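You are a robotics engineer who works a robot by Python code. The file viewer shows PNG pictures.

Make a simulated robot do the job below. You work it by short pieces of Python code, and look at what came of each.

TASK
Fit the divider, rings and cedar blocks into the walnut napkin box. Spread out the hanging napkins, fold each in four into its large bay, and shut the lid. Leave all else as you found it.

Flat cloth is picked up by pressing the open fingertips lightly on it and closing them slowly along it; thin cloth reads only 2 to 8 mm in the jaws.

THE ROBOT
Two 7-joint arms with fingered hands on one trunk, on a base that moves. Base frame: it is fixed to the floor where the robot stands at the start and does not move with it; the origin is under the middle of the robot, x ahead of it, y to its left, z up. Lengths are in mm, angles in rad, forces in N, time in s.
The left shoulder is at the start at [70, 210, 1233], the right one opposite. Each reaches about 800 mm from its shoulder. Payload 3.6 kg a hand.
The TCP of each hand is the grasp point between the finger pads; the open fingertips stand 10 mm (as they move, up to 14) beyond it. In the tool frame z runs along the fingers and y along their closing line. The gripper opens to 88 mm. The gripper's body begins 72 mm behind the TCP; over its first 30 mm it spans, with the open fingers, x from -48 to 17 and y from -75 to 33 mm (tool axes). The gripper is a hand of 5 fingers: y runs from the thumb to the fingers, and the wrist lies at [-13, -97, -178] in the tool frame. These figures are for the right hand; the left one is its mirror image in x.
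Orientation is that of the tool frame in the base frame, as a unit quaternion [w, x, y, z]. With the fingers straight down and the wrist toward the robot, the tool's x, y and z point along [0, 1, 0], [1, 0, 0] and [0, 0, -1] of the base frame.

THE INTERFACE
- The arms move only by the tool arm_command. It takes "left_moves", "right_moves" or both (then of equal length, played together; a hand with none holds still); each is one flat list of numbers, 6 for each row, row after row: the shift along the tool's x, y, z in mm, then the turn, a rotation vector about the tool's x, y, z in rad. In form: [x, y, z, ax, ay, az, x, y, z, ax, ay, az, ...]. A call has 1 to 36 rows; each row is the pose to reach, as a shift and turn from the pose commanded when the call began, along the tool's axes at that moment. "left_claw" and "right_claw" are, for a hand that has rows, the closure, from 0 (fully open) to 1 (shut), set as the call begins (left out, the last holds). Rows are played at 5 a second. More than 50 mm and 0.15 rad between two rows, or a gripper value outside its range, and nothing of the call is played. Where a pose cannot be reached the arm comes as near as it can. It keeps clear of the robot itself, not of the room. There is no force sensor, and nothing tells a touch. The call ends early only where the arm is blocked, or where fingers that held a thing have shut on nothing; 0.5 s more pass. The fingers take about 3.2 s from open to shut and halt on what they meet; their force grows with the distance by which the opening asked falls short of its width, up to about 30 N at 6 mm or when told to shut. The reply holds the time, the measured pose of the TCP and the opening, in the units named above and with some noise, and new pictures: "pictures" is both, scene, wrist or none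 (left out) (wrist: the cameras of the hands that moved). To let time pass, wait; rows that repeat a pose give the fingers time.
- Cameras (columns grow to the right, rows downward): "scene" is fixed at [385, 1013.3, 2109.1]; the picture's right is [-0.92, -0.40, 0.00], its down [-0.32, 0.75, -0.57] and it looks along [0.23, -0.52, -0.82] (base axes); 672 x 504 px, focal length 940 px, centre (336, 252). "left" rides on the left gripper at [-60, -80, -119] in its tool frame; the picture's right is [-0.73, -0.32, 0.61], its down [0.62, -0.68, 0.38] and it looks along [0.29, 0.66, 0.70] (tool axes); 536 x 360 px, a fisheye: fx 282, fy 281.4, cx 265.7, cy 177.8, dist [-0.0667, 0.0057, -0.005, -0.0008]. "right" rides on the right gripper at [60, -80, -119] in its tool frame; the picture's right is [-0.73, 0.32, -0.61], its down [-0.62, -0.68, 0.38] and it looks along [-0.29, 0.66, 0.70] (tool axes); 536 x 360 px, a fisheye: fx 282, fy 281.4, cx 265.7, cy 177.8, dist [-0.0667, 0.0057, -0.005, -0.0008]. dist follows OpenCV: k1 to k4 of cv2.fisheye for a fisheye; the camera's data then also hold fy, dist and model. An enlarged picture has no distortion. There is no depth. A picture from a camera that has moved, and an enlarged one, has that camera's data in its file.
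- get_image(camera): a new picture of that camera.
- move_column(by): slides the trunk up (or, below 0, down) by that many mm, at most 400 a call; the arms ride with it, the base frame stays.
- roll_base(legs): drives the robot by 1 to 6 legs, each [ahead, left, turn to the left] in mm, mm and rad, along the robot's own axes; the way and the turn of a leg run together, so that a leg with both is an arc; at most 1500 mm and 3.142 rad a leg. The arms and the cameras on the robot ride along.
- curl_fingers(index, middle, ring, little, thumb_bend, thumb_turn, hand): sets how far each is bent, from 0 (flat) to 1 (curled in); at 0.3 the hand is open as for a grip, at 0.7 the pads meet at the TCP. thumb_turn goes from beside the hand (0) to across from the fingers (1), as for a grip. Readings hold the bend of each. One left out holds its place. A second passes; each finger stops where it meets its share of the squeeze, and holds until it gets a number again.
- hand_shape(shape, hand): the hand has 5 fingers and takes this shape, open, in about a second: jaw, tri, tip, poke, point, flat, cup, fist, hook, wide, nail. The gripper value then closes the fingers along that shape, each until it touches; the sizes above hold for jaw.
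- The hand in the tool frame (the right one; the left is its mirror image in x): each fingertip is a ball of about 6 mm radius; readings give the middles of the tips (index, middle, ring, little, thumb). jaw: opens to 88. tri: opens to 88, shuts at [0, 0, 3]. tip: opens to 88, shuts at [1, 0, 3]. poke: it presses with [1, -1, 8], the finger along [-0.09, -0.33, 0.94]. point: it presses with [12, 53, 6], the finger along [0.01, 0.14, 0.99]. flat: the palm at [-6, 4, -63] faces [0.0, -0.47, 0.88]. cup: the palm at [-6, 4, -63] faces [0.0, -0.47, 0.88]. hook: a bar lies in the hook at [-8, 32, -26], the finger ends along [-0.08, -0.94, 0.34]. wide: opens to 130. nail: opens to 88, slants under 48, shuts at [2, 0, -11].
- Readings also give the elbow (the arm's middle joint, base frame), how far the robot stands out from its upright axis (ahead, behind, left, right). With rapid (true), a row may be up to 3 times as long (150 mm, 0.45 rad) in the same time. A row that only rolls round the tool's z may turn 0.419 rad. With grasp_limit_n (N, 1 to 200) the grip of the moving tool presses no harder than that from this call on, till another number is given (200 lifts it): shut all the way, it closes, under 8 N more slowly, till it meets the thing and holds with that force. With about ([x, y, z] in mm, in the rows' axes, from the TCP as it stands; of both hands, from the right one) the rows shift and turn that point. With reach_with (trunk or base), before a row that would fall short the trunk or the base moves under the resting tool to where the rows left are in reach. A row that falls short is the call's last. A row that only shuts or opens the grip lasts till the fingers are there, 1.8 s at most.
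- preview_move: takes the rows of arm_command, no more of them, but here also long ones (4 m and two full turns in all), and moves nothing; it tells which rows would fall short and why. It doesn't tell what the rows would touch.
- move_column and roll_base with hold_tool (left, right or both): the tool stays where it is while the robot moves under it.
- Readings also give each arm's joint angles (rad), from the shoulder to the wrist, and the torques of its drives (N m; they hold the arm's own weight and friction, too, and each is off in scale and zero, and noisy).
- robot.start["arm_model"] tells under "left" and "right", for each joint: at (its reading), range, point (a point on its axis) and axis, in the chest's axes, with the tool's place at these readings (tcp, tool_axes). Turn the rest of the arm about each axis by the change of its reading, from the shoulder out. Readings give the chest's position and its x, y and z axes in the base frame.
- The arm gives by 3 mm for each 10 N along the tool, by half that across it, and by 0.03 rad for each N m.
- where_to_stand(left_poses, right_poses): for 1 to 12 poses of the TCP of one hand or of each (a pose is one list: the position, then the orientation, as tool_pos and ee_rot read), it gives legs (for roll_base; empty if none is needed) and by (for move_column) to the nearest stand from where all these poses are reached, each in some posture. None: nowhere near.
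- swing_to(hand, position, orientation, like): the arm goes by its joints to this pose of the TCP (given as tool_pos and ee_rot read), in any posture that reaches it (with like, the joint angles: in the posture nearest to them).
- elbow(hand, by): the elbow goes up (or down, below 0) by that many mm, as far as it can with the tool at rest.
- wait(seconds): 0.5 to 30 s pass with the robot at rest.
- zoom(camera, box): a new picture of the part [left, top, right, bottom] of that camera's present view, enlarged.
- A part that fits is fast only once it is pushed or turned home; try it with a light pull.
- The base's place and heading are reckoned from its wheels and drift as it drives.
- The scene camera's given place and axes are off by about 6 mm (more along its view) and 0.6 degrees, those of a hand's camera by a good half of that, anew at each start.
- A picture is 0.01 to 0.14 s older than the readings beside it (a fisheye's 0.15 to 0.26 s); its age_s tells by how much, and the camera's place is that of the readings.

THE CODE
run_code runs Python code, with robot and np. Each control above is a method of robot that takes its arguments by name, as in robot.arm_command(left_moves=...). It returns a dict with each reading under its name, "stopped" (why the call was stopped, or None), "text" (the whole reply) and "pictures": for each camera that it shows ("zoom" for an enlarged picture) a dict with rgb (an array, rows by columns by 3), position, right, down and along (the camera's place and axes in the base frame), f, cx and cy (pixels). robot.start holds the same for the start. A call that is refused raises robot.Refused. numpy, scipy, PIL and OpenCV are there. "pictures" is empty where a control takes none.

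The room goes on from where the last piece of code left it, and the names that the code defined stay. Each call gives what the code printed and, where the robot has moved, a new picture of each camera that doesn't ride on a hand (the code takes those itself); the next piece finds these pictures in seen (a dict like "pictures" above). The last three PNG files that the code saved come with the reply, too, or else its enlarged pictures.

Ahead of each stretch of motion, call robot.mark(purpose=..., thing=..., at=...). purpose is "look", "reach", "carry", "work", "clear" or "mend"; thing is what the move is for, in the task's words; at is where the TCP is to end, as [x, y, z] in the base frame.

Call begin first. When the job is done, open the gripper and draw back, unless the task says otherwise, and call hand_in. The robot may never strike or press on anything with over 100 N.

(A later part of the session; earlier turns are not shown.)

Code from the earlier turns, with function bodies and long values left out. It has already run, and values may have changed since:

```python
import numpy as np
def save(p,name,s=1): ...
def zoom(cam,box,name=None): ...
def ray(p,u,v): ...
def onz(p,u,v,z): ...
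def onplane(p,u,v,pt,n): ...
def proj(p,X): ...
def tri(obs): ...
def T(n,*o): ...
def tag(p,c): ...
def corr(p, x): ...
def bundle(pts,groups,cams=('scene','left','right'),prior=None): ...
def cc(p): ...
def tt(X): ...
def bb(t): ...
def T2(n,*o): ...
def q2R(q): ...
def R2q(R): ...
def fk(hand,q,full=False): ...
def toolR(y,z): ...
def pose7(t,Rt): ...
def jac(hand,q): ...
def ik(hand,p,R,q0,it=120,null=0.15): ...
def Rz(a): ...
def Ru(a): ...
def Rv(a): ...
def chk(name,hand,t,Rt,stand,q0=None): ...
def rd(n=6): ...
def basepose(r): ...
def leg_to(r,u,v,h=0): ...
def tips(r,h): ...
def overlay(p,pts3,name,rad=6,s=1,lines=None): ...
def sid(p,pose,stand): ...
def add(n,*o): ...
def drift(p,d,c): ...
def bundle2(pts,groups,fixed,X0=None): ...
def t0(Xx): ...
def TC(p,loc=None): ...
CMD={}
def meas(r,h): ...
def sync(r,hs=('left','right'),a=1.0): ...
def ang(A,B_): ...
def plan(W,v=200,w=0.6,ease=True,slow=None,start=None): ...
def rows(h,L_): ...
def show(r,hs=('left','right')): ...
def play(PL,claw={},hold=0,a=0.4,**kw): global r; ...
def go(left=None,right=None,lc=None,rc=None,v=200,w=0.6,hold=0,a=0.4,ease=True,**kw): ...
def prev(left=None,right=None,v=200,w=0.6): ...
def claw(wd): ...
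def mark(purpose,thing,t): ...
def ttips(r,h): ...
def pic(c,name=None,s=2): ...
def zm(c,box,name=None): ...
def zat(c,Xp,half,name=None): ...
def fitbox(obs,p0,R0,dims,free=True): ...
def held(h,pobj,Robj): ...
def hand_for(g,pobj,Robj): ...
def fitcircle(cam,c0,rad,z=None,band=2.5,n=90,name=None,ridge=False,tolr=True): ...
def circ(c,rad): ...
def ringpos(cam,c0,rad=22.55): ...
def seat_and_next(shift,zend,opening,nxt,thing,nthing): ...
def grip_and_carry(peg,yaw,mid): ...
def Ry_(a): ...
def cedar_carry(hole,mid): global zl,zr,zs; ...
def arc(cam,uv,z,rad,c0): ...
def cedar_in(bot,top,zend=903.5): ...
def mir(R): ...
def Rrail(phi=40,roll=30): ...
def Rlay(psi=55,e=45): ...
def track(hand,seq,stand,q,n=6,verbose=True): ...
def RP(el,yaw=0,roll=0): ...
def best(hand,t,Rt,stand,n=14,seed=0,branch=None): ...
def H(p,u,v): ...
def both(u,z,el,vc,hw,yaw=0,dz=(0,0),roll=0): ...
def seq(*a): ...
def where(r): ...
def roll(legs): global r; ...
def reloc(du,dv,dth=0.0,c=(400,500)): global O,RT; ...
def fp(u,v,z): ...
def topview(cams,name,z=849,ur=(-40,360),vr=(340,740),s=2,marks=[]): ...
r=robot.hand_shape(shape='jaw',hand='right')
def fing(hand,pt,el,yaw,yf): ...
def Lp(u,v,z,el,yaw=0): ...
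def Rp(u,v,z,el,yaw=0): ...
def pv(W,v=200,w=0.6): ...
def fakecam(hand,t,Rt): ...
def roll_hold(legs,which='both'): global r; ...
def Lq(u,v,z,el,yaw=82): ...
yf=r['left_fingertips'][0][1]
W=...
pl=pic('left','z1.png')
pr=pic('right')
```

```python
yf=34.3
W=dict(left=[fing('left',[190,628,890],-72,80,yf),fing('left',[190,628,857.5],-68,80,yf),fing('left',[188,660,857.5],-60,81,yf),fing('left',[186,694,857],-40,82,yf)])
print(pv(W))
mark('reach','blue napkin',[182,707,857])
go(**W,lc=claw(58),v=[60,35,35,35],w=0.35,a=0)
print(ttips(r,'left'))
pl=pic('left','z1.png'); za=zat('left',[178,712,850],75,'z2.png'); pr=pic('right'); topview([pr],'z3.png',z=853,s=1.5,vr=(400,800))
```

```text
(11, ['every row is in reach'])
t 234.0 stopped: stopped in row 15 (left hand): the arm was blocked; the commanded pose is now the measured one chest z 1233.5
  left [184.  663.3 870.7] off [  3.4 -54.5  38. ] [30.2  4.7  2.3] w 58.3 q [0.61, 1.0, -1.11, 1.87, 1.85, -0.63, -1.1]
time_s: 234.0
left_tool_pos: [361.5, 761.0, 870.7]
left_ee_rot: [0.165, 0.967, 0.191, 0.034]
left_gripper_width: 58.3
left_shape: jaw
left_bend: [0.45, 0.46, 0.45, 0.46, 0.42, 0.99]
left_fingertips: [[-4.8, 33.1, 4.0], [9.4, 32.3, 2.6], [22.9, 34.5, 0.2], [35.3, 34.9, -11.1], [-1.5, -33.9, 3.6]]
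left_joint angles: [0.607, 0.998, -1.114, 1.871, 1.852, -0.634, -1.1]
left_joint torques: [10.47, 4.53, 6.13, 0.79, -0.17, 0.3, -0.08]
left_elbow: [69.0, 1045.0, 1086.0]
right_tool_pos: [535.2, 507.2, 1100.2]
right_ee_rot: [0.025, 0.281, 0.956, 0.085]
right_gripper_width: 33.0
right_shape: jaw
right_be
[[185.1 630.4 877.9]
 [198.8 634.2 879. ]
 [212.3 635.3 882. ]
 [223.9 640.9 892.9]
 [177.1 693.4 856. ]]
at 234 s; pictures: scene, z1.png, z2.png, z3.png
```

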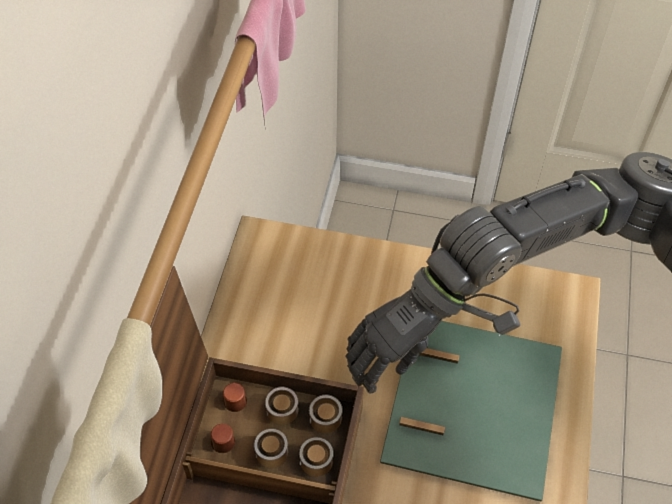

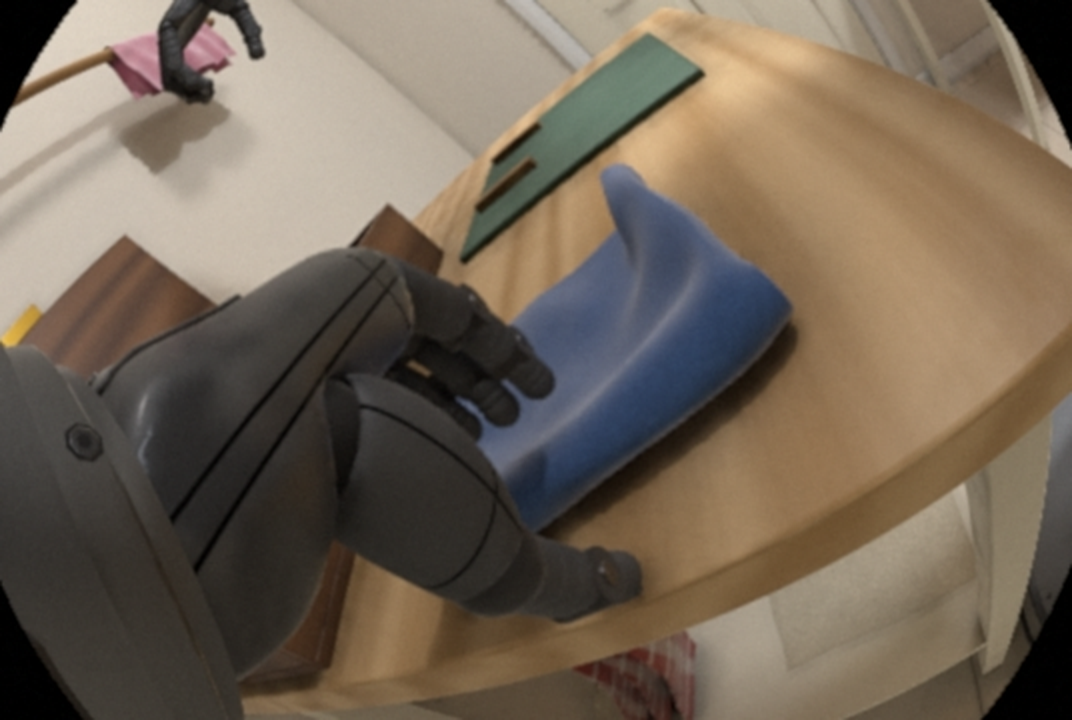

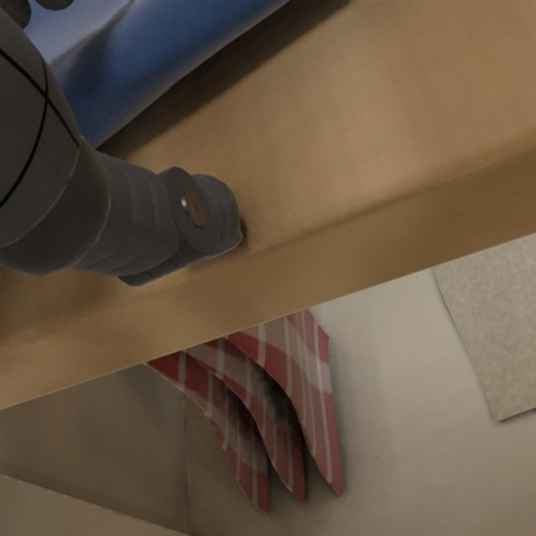

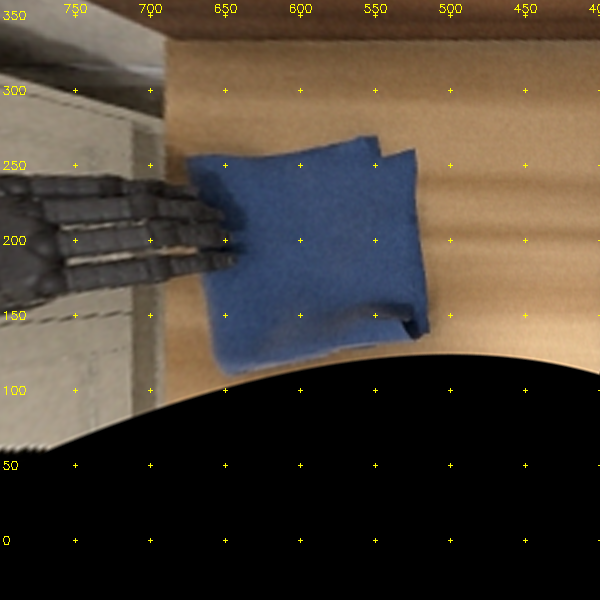

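```python
import inspect
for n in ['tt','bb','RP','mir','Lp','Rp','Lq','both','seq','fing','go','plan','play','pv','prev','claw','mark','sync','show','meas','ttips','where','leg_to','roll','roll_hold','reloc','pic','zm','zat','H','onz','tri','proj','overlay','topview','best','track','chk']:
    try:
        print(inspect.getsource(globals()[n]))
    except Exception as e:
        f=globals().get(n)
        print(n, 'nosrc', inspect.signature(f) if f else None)
```

```text
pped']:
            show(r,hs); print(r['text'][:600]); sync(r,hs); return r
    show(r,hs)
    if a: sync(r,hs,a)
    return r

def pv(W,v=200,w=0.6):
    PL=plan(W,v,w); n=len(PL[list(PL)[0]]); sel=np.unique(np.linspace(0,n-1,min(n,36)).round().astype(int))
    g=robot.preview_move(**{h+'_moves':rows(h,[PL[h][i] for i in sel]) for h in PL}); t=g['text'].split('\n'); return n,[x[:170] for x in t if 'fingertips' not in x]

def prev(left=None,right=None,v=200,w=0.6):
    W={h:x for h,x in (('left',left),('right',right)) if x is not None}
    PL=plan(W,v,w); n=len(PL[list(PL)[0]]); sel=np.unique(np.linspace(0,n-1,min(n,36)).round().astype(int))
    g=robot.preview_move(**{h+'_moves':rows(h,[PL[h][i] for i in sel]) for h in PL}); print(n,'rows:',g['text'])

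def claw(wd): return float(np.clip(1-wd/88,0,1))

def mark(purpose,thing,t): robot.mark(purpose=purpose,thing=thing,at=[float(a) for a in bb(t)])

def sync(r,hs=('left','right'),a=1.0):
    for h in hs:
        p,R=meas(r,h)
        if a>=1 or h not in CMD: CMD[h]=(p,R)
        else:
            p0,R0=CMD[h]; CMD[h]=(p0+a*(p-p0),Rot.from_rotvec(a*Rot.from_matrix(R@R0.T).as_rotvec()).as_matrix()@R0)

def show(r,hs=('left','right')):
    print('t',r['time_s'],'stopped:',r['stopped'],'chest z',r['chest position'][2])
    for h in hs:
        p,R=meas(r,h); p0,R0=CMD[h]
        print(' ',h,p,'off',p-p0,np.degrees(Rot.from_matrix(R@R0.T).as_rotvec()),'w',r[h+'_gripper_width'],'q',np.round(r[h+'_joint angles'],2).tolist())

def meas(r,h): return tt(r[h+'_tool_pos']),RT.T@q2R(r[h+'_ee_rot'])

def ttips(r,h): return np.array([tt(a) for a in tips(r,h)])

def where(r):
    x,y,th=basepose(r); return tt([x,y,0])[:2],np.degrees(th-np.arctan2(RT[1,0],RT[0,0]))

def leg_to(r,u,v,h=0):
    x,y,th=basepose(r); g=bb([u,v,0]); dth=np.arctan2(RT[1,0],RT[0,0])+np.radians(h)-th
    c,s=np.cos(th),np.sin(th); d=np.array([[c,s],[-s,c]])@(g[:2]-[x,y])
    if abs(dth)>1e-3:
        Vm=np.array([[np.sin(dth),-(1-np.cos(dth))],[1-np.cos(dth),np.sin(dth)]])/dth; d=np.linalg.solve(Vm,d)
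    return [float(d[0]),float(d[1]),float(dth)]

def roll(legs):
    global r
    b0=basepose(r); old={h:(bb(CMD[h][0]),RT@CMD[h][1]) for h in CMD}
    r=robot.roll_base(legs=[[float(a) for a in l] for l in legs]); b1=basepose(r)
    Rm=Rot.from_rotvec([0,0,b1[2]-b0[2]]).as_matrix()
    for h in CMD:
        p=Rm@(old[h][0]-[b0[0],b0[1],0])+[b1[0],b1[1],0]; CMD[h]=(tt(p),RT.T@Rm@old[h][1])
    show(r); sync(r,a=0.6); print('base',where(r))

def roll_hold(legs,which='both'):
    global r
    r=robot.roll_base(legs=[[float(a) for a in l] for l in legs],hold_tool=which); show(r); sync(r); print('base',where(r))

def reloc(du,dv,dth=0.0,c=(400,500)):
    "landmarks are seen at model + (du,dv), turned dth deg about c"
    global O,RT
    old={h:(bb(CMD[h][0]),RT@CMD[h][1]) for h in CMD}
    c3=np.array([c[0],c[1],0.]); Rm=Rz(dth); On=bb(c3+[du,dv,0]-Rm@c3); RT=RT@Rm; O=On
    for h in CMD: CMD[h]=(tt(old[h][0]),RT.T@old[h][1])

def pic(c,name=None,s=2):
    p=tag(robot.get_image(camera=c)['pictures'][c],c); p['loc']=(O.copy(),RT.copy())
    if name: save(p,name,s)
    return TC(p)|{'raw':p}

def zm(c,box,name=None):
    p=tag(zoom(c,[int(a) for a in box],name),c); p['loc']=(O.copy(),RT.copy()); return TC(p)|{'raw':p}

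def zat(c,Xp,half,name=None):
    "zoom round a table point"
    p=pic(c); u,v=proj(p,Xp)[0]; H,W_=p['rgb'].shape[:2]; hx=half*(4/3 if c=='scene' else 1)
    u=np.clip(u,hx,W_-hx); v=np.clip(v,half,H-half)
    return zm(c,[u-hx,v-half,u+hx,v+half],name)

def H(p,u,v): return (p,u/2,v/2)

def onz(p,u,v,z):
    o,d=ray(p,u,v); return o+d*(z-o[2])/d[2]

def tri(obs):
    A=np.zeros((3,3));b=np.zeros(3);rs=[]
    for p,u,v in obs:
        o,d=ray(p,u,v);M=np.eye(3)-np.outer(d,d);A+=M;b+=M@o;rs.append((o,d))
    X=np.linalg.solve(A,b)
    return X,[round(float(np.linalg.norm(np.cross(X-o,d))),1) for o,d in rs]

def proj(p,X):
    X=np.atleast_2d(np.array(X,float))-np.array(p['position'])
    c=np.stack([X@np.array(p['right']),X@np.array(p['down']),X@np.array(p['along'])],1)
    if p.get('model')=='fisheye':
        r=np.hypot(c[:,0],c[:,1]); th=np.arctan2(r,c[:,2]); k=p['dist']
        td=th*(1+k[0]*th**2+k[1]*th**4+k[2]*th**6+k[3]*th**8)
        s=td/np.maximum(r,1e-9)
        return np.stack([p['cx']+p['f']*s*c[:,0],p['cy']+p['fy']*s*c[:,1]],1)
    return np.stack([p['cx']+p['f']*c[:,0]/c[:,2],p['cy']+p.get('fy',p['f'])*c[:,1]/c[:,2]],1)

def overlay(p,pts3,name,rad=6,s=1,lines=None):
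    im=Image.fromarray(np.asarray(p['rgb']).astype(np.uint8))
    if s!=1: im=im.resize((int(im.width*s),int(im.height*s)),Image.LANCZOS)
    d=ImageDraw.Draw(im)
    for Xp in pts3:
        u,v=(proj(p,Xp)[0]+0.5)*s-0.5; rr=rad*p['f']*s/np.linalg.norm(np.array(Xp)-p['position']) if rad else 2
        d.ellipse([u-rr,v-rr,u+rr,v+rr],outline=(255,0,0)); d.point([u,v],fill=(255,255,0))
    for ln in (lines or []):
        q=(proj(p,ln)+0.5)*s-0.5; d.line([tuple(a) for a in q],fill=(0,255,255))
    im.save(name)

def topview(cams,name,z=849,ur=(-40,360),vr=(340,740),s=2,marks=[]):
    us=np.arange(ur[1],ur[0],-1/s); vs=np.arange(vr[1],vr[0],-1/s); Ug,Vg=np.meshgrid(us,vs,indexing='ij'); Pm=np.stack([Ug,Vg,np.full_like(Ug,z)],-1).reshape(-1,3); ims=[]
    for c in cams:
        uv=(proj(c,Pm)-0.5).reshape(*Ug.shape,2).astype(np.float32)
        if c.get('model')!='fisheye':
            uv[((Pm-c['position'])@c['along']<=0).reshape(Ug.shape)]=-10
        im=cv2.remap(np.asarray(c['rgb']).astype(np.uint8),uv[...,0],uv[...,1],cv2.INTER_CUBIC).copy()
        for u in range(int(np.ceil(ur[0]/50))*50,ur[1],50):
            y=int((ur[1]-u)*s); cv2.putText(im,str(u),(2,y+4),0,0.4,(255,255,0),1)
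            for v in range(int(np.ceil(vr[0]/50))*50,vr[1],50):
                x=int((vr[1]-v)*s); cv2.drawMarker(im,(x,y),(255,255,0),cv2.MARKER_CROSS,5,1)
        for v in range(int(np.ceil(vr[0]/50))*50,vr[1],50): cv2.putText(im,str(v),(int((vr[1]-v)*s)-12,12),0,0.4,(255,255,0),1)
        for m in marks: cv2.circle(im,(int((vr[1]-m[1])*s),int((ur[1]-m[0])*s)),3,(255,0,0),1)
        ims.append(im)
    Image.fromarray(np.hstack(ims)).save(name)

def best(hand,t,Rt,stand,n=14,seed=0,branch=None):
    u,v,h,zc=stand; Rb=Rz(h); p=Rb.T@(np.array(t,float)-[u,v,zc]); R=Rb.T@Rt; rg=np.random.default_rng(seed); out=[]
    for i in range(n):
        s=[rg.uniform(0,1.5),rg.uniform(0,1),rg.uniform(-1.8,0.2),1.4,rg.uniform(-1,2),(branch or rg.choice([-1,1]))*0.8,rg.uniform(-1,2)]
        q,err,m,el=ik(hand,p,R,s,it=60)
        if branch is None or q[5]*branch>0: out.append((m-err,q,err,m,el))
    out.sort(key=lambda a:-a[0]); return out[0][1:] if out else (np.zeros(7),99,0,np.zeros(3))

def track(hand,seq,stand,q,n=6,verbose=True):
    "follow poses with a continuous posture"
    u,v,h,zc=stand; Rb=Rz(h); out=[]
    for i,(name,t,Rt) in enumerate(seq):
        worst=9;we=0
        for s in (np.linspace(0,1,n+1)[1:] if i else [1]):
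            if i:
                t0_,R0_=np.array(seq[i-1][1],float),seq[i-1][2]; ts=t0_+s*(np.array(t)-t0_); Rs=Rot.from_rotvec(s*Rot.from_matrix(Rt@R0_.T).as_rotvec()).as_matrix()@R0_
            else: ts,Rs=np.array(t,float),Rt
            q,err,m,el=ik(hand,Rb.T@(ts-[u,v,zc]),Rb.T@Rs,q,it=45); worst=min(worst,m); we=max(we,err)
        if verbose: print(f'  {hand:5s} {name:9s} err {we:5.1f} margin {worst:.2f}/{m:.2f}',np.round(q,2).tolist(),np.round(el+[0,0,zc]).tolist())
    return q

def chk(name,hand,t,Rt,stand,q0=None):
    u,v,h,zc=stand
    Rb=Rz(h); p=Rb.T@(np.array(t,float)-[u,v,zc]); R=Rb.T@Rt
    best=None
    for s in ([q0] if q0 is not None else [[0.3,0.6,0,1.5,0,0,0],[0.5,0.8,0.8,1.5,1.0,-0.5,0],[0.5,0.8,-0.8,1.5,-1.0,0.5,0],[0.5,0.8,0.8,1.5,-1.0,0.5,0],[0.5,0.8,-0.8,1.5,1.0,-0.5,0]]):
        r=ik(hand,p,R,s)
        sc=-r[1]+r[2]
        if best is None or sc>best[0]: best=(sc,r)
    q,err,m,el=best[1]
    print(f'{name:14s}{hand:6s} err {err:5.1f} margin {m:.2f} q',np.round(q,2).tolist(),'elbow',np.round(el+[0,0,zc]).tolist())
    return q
at 234 s; pictures: none, as the robot has not moved
```

```python
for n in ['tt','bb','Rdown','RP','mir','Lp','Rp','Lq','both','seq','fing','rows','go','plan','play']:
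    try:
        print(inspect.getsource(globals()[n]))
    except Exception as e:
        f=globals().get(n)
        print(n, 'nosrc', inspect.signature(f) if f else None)
S=pic('scene','s.png',2); Lc=pic('left','l.png'); Rc=pic('right','r.png')
print(CMD['left'][0], CMD['right'][0])
```

```text
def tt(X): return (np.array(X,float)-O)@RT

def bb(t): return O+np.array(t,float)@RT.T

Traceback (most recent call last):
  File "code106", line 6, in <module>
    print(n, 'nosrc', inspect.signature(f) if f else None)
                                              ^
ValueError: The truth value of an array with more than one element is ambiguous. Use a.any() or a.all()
at 234 s; pictures: none, as the robot has not moved
```

```python
S=pic('scene','s.png',2); Lc=pic('left','l.png'); Rc=pic('right','r.png')
print(CMD['left'][0], CMD['right'][0])
```

```text
[184.  663.3 870.7] [ 300.8  379.9 1100.4]
at 234 s; pictures: s.png, l.png, r.png
```

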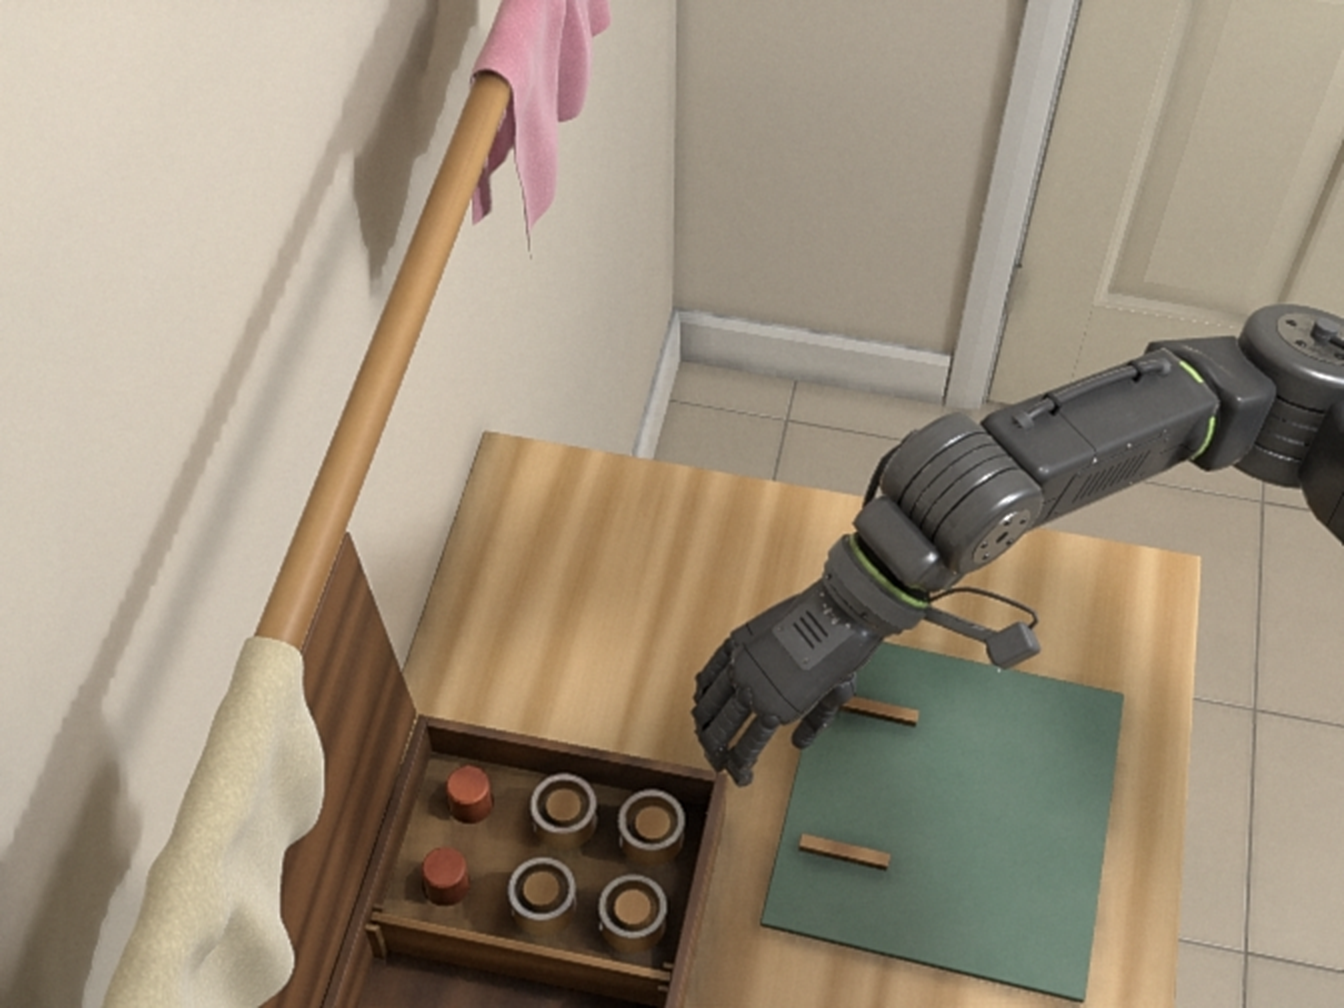

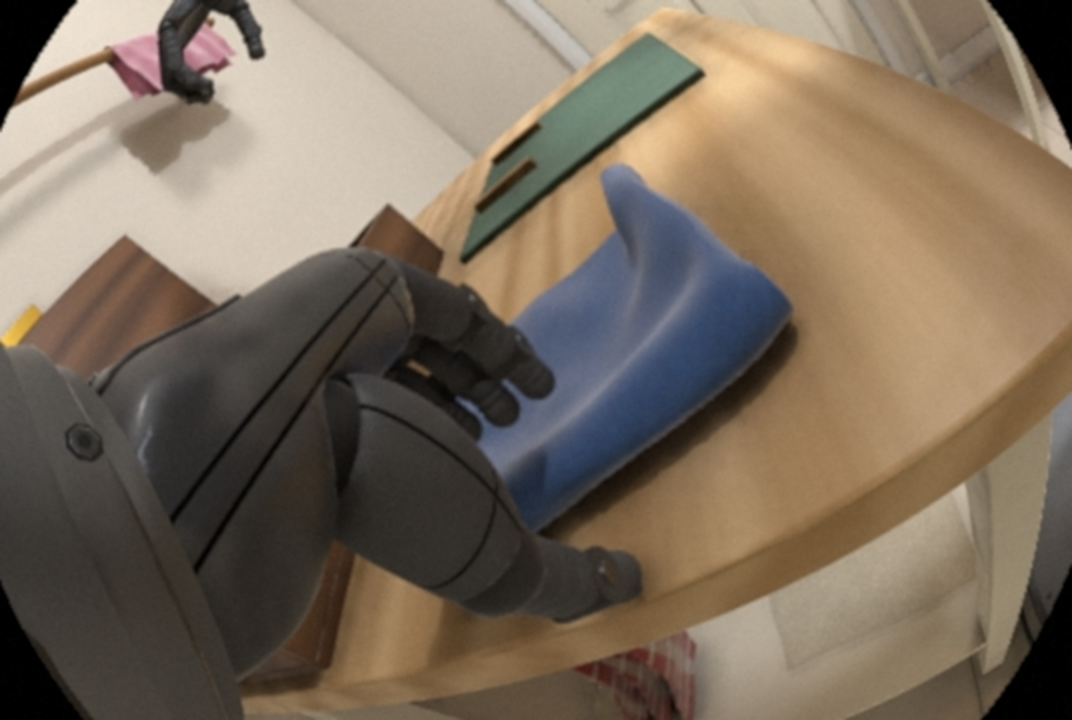

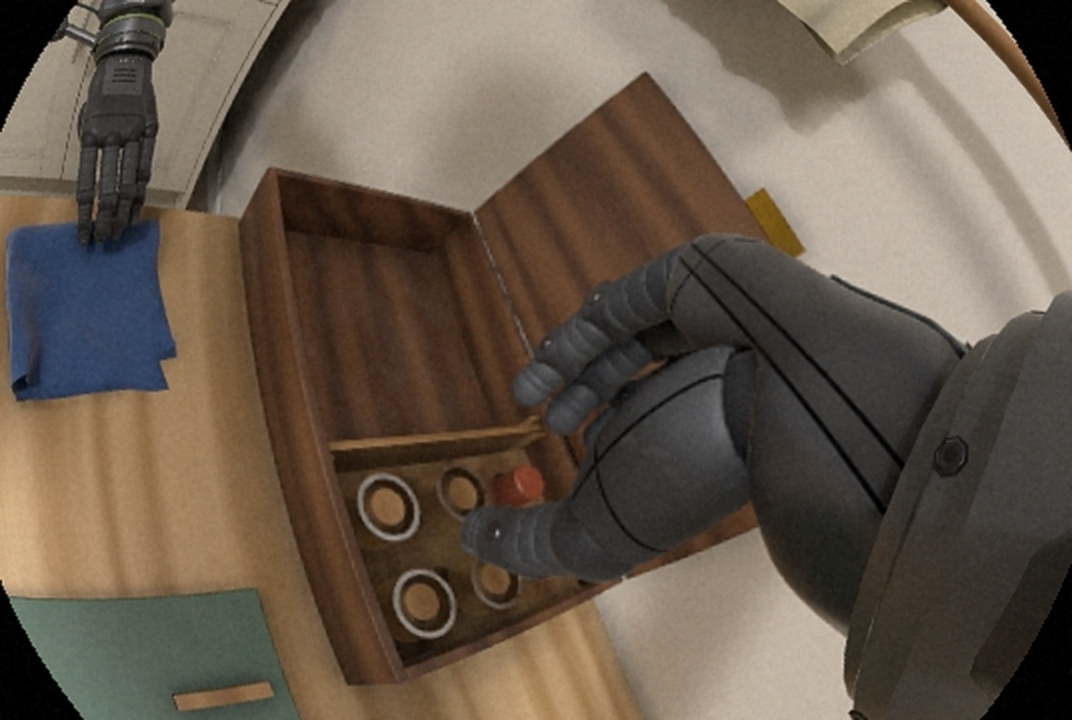

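```python
Z=zat('right',[190,600,850],70,'z.png')
topview([Rc,Lc,Z],'tv.png',z=853,ur=(60,320),vr=(480,740),s=2)
print(ttips(r,'left'))
print(np.round(CMD['left'][1],3))
print(r['left_joint angles'], r['chest position'], where(r))
```

```text
[[185.1 630.4 877.9]
 [198.8 634.2 879. ]
 [212.3 635.3 882. ]
 [223.9 640.9 892.9]
 [177.1 693.4 856. ]]
[[ 1.   0.2  0.1]
 [ 0.2 -0.9 -0.3]
 [ 0.   0.3 -0.9]]
[0.607, 0.998, -1.114, 1.871, 1.852, -0.634, -1.1] [-16.4, 561.3, 1233.5] (array([-230.7,  548.4]), np.float64(0.2420517645551247))
at 234 s; pictures: z.png, tv.png
```

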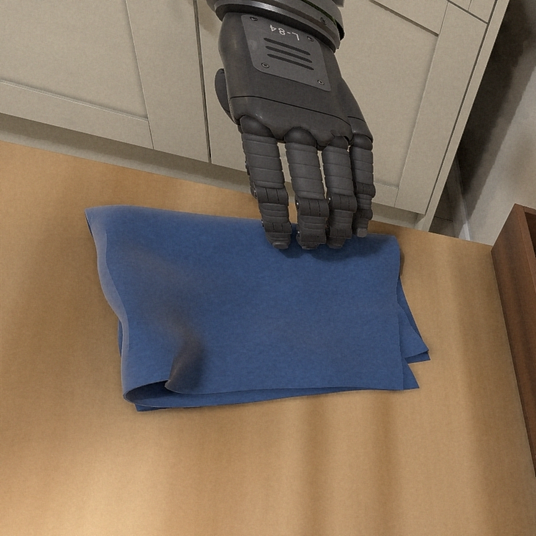

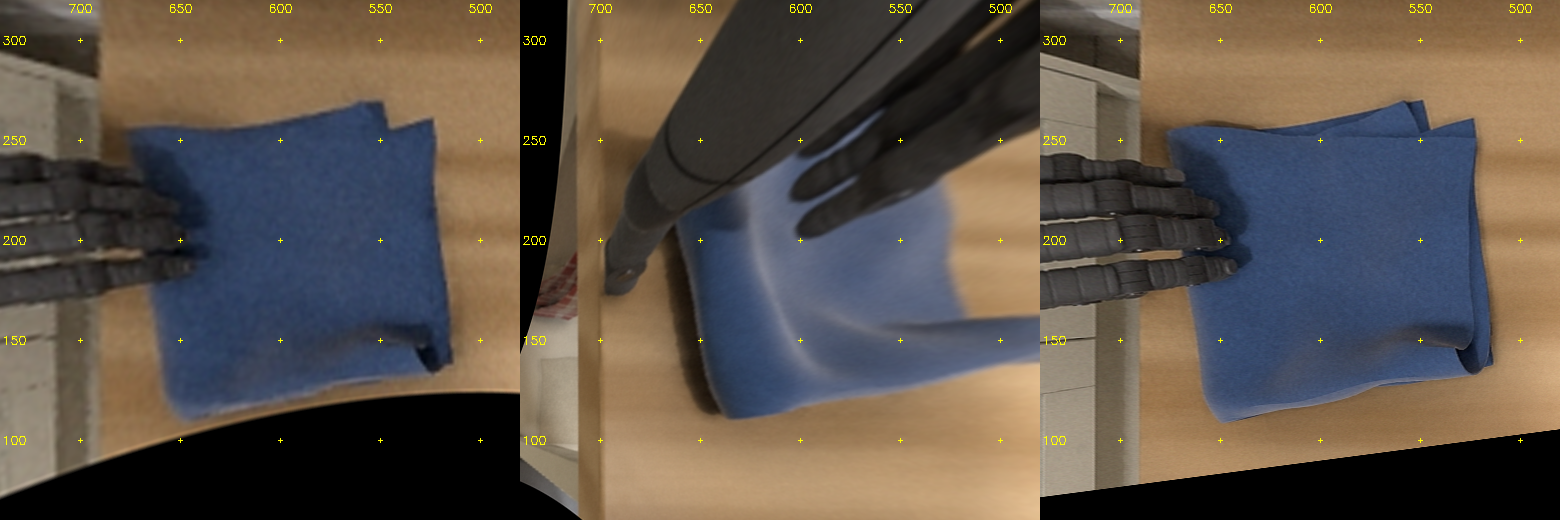

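```python
print([ (j['range']) for j in robot.start['arm_model']['left']['joints']] if 'joints' in robot.start['arm_model']['left'] else robot.start['arm_model']['left'])
def thumbpos(P,yf,hand='left'): return P[0]+P[1]@np.array([0,-yf-1,3.])
W=[fing('left',[188,629,868],-84,80,35),fing('left',[188,628,857.5],-91,80,35),fing('left',[186,642,857.5],-86,80,35),fing('left',[183,660,857.5],-66,80,35),fing('left',[179,688,857.5],-40,80,35)]
for P in W: print(P[0],thumbpos(P,35))
prev(left=W,v=60,w=0.5)
```

```text
{'at': [-1.13028, 1.19223, 1.61757, 2.23734, 1.54182, -1.41441, 0.29322], 'range': [[-1.15192, 2.96706], [-0.40143, 2.56563], [-2.56563, 2.56563], [0.03491, 2.51327], [-2.86234, 2.86234], [-1.41372, 1.41372], [-3.00197, 3.00197]], 'point': [[68.0, 140.0, 0.5], [68.0, 208.0, 0.6], [37.3, 293.5, -13.8], [-10.6, 503.8, -34.5], [75.7, 505.2, 11.1], [244.0, 448.7, 98.7], [277.0, 448.8, 54.7]], 'axis': [[0.0, -1.0, -0.0019], [0.4279, 0.0017, -0.9038], [0.3341, -0.9295, 0.1564], [0.4668, 0.019, -0.8842], [-0.8501, 0.2851, -0.4427], [-0.2301, -0.9574, -0.1747], [-0.6003, -0.0017, 0.7998]], 'slides': [False, False, False, False, False, False, False], 'tcp': [340.6, 436.4, -79.3], 'tool_axes': [[-0.0012, 1.0, 0.0012], [1.0, 0.0012, -0.0019], [-0.0019, 0.0012, -1.0]]}
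[179.9 663.2 867.3] [173.8 698.2 860.6]
[180.  662.1 861.1] [173.7 697.6 858.7]
[177.9 676.2 858.1] [171.7 711.4 852.5]
[175.3 692.3 846. ] [169.8 723.5 828.6]
[172.7 712.1 832.6] [169.1 732.6 803.1]
16 rows: every row is in reach
left fingertips at the last pose, as now bent (base frame): [[344.0, 782.0, 856.0], [357.0, 788.0, 857.0], [369.0, 795.0, 860.0], [378.0, 807.0, 868.0], [332.0, 824.0, 806.0]]
at 234 s; pictures: scene
```

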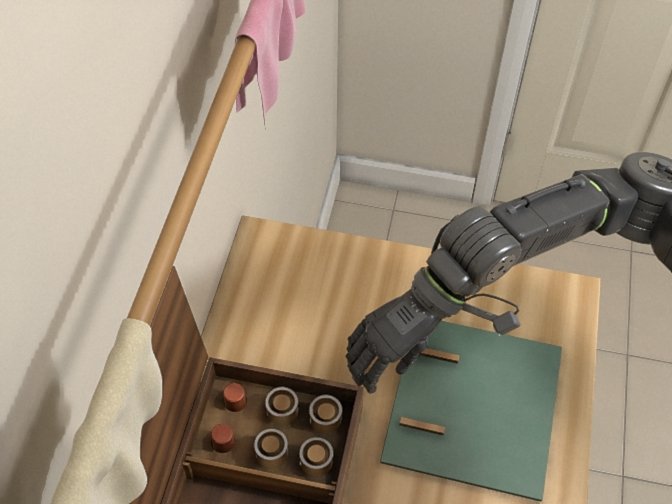

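```python
mark('mend','blue napkin',W[-1][0])
W[0]=fing('left',[189,629,872],-82,80,35)
r=go(left=W,v=60,w=0.5)
print(ttips(r,'left'))
Lc=pic('left','l.png'); Z=zat('right',[190,640,850],70,'z.png')
topview([Lc,Z],'tv.png',z=853,ur=(60,320),vr=(520,780),s=2)
```

```text
t 237.6 stopped: None chest z 1234.5
  left [172.4 712.7 833.8] off [-0.4  0.6  1.2] [-0.3 -0.1  0.1] w 55.0 q [0.15, 0.79, -0.62, 1.38, 2.54, -1.12, -2.03]
[[171.9 688.  856.7]
 [185.3 690.9 857.5]
 [198.8 694.8 860.2]
 [209.5 705.3 867.8]
 [169.2 731.6 805.6]]
at 238 s; pictures: scene, l.png, z.png, tv.png
```

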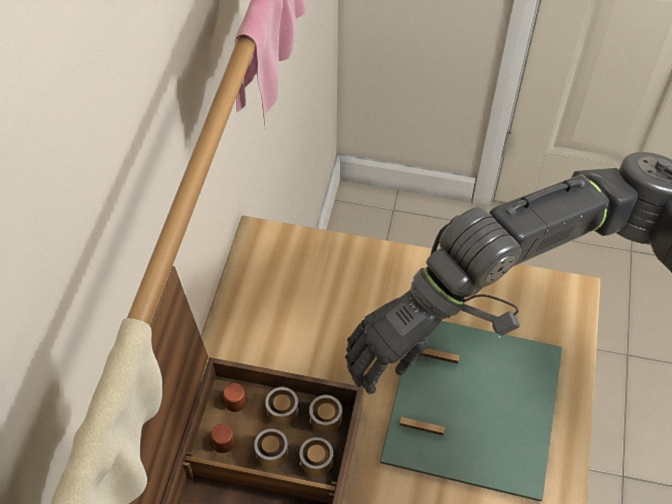

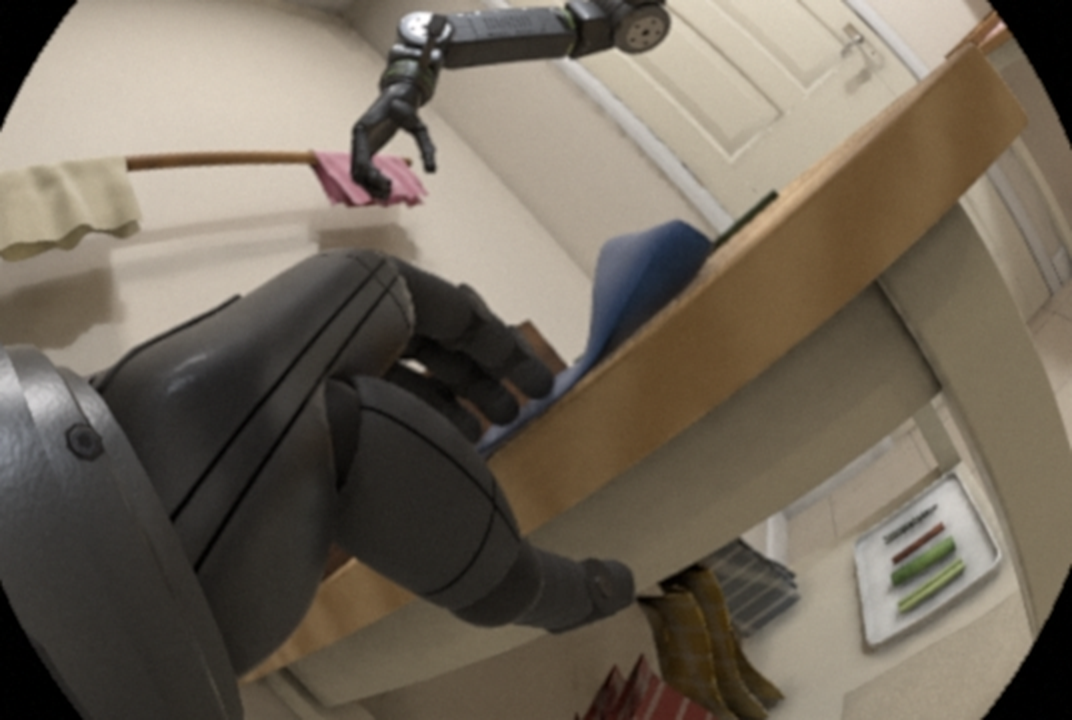

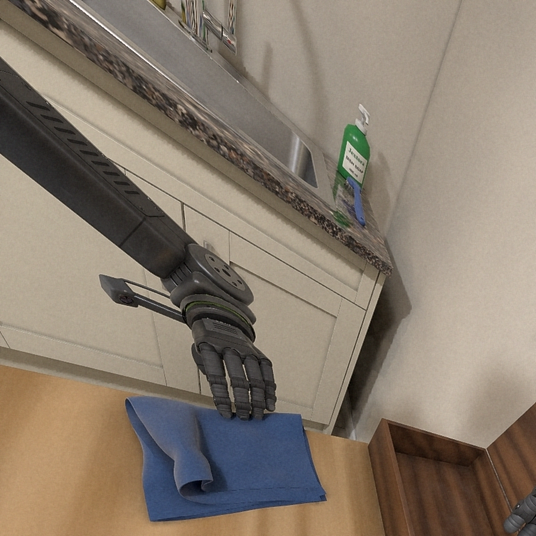

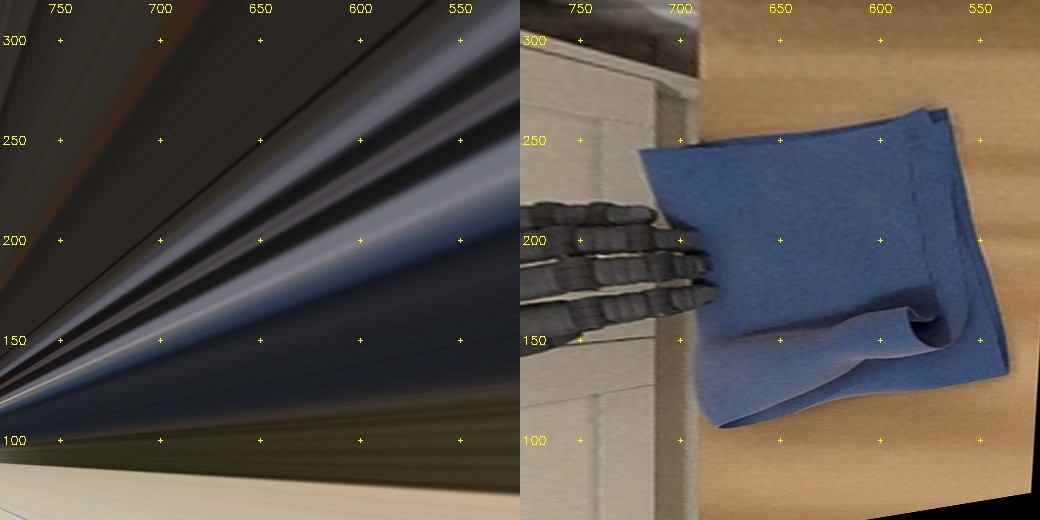

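```python
Z=zat('right',[180,640,850],42,'z.png')
Z2=zat('left',[165,700,850],60,'z2.png')
topview([Z],'tv.png',z=849,ur=(80,300),vr=(520,760),s=3,marks=list(ttips(r,'left')))
```

```text
at 238 s; pictures: z.png, z2.png, tv.png
```

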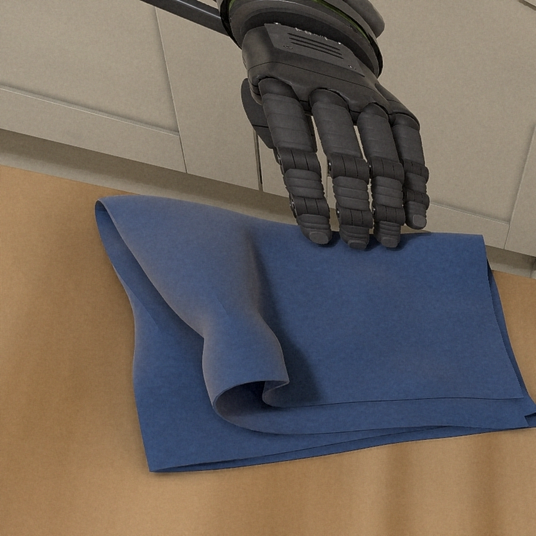

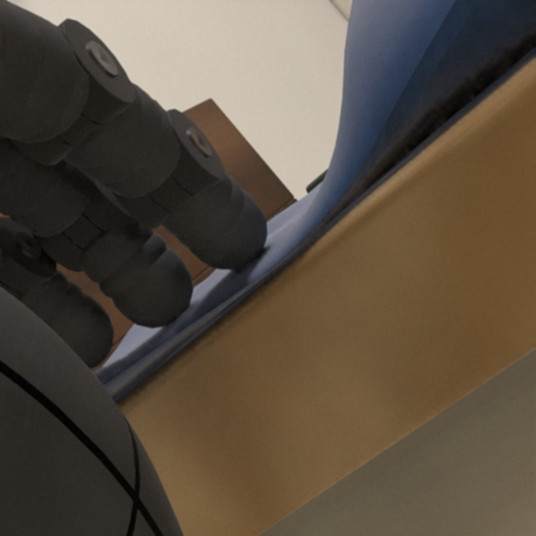

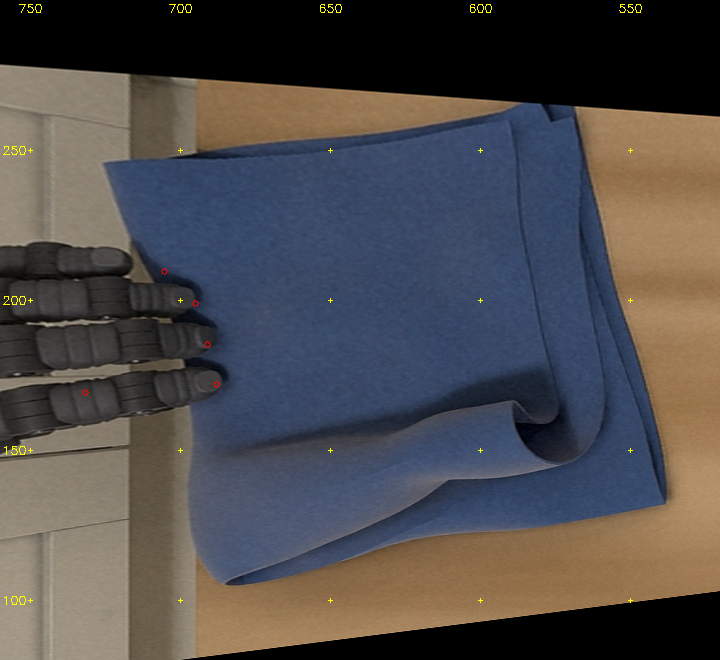

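```python
W=[fing('left',[179.5,686,859],-42,80,33.5),fing('left',[182.5,668,859],-52,80,33.5)]
for P in W: print(P[0],thumbpos(P,33.5))
mark('mend','blue napkin',W[-1][0])
r=go(left=W,v=30,w=0.35)
print(ttips(r,'left'))
Z=zat('right',[185,635,850],48,'z.png')
topview([Z],'tv.png',z=849,ur=(80,300),vr=(520,760),s=3,marks=list(ttips(r,'left')))
```

```text
[173.3 709.9 836.1] [169.6 730.5 808.5]
[175.6 695.5 840.7] [171.2 720.4 817.1]
t 239.3 stopped: None chest z 1234.4
  left [175.6 695.8 841. ] off [-0.   0.3  0.3] [-0.2  0.1 -0.1] w 54.1 q [0.21, 0.89, -0.72, 1.59, 2.36, -0.88, -1.79]
[[175.9 666.9 858.3]
 [189.1 669.6 858.1]
 [202.9 672.9 862.1]
 [214.  681.6 871.2]
 [171.5 720.2 817.5]]
at 239 s; pictures: scene, z.png, tv.png
```

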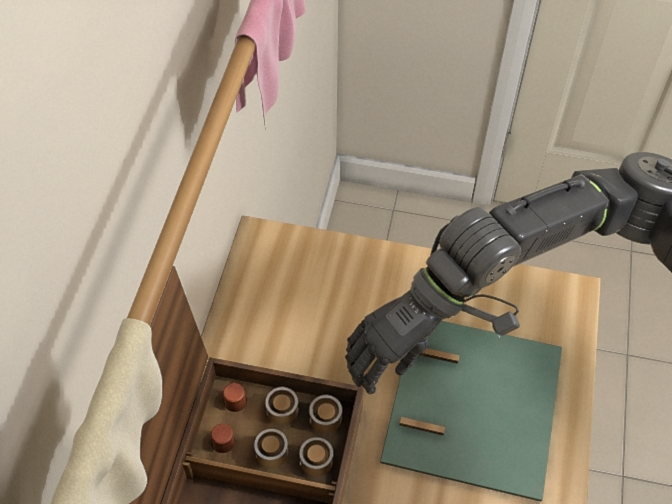

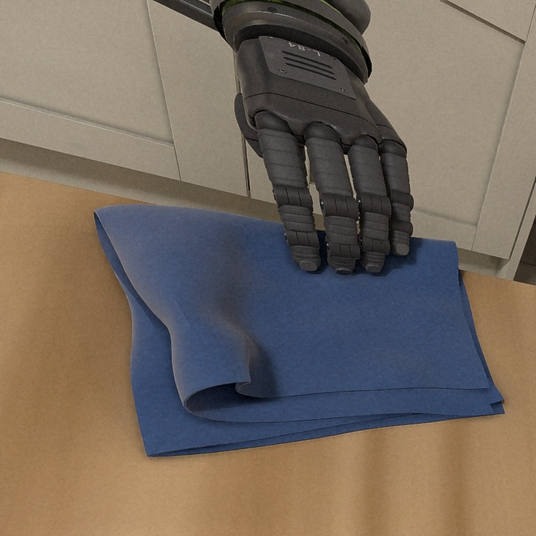

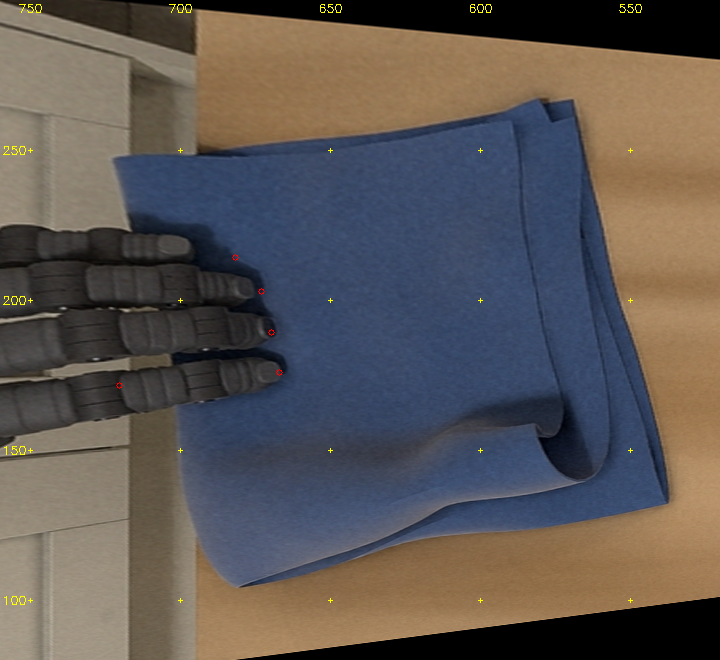

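```python
W=[fing('left',[182.5,668,855],-52,80,33.2),fing('left',[182,672,854.8],-50,80,33.2),fing('left',[180,689,855],-40,80,33.2)]
mark('reach','blue napkin',W[-1][0])
r=go(left=W,v=[15,25,30],w=0.35)
print(ttips(r,'left'))
Z=zat('right',[185,650,850],48,'z.png'); Z2=zat('left',[165,700,850],60,'z2.png')
topview([Z],'tv.png',z=849,ur=(80,300),vr=(520,760),s=3,marks=list(ttips(r,'left')))
```

```text
t 241.4 stopped: None chest z 1234.5
  left [174.1 711.4 832.3] off [ 0.2 -0.6  0.8] [-0.4 -0.3 -0.1] w 54.6 q [0.15, 0.77, -0.6, 1.36, 2.52, -1.14, -2.02]
[[173.2 686.9 856.6]
 [186.6 689.6 856.2]
 [200.4 693.5 858.9]
 [211.1 704.  866.4]
 [171.1 730.3 804. ]]
at 241 s; pictures: scene, z.png, z2.png, tv.png
```

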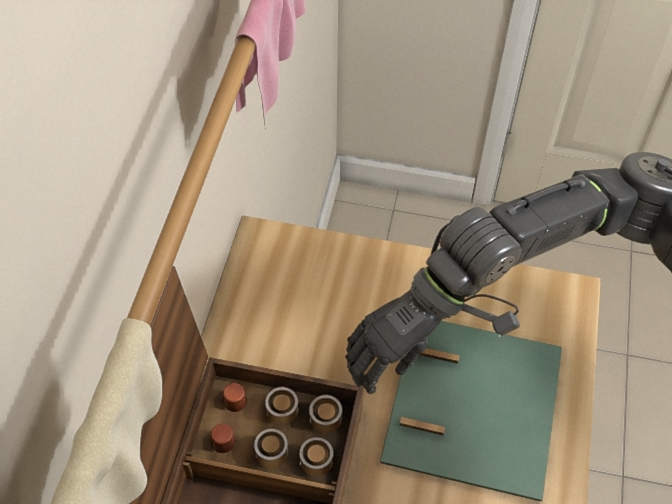

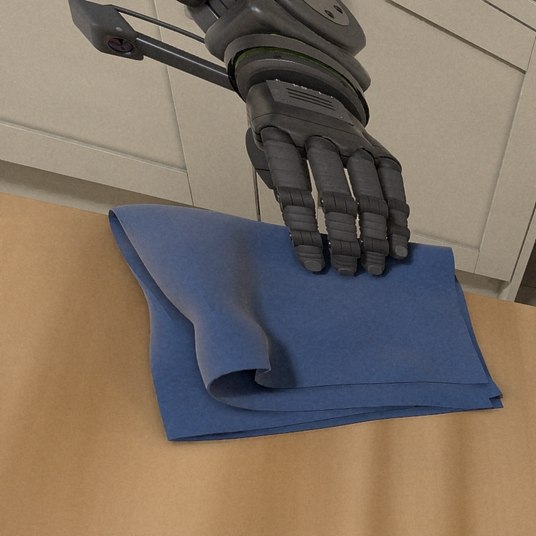

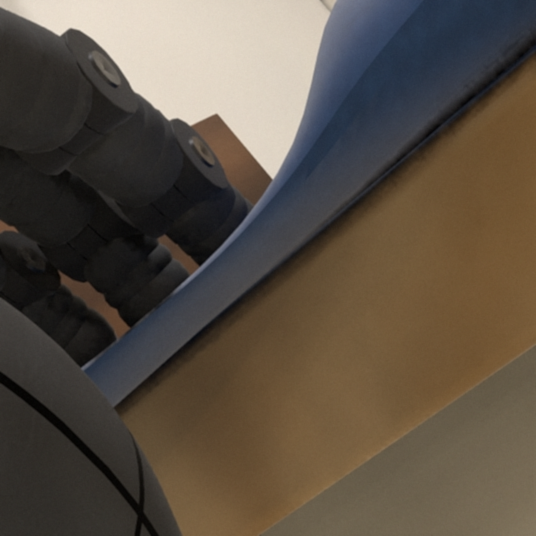

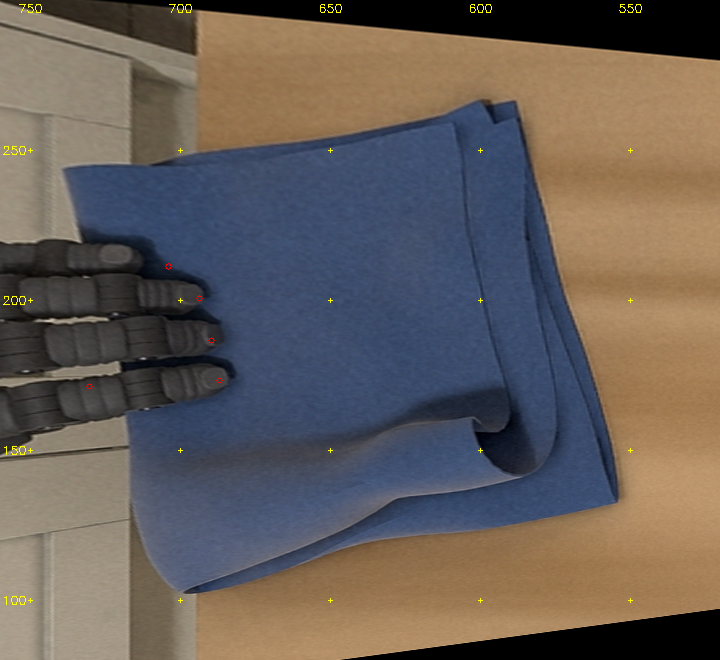

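```python
W=[fing('left',[180,688,860],-40,80,33.2),fing('left',[182,676,860],-43,80,33.2),fing('left',[182,674,855],-44,80,33.2),fing('left',[181.6,678,854.8],-43,80,33.2),fing('left',[180,692,855],-39,80,33.2)]
for P in W: print(P[0],thumbpos(P,33.2))
mark('reach','blue napkin',[176,707,855])
r=go(left=W,v=[25,35,18,25,30],w=0.35)
print(ttips(r,'left'))
Z=zat('right',[185,660,850],48,'z.png'); Z2=zat('left',[165,710,850],60,'z2.png')
topview([Z],'tv.png',z=849,ur=(80,300),vr=(540,780),s=3,marks=list(ttips(r,'left')))
```

```text
[173.9 710.9 836.5] [170.5 730.3 808.4]
[175.7 700.1 837.8] [172.  720.9 810.7]
[175.7 698.5 833.2] [171.9 719.8 806.5]
[175.3 702.1 832.6] [171.6 722.9 805.5]
[174.  714.5 831.1] [170.7 733.4 802.6]
t 244.1 stopped: None chest z 1234.3
  left [174.  714.4 831.7] off [-0.  -0.2  0.6] [ 0.1  0.1 -0.1] w 55.9 q [0.15, 0.78, -0.61, 1.35, 2.54, -1.15, -2.03]
[[173.5 689.4 855.7]
 [187.6 691.2 855.6]
 [200.3 696.7 858.3]
 [211.1 707.2 865.7]
 [170.9 733.1 803.3]]
at 245 s; pictures: scene, z.png, z2.png, tv.png
```

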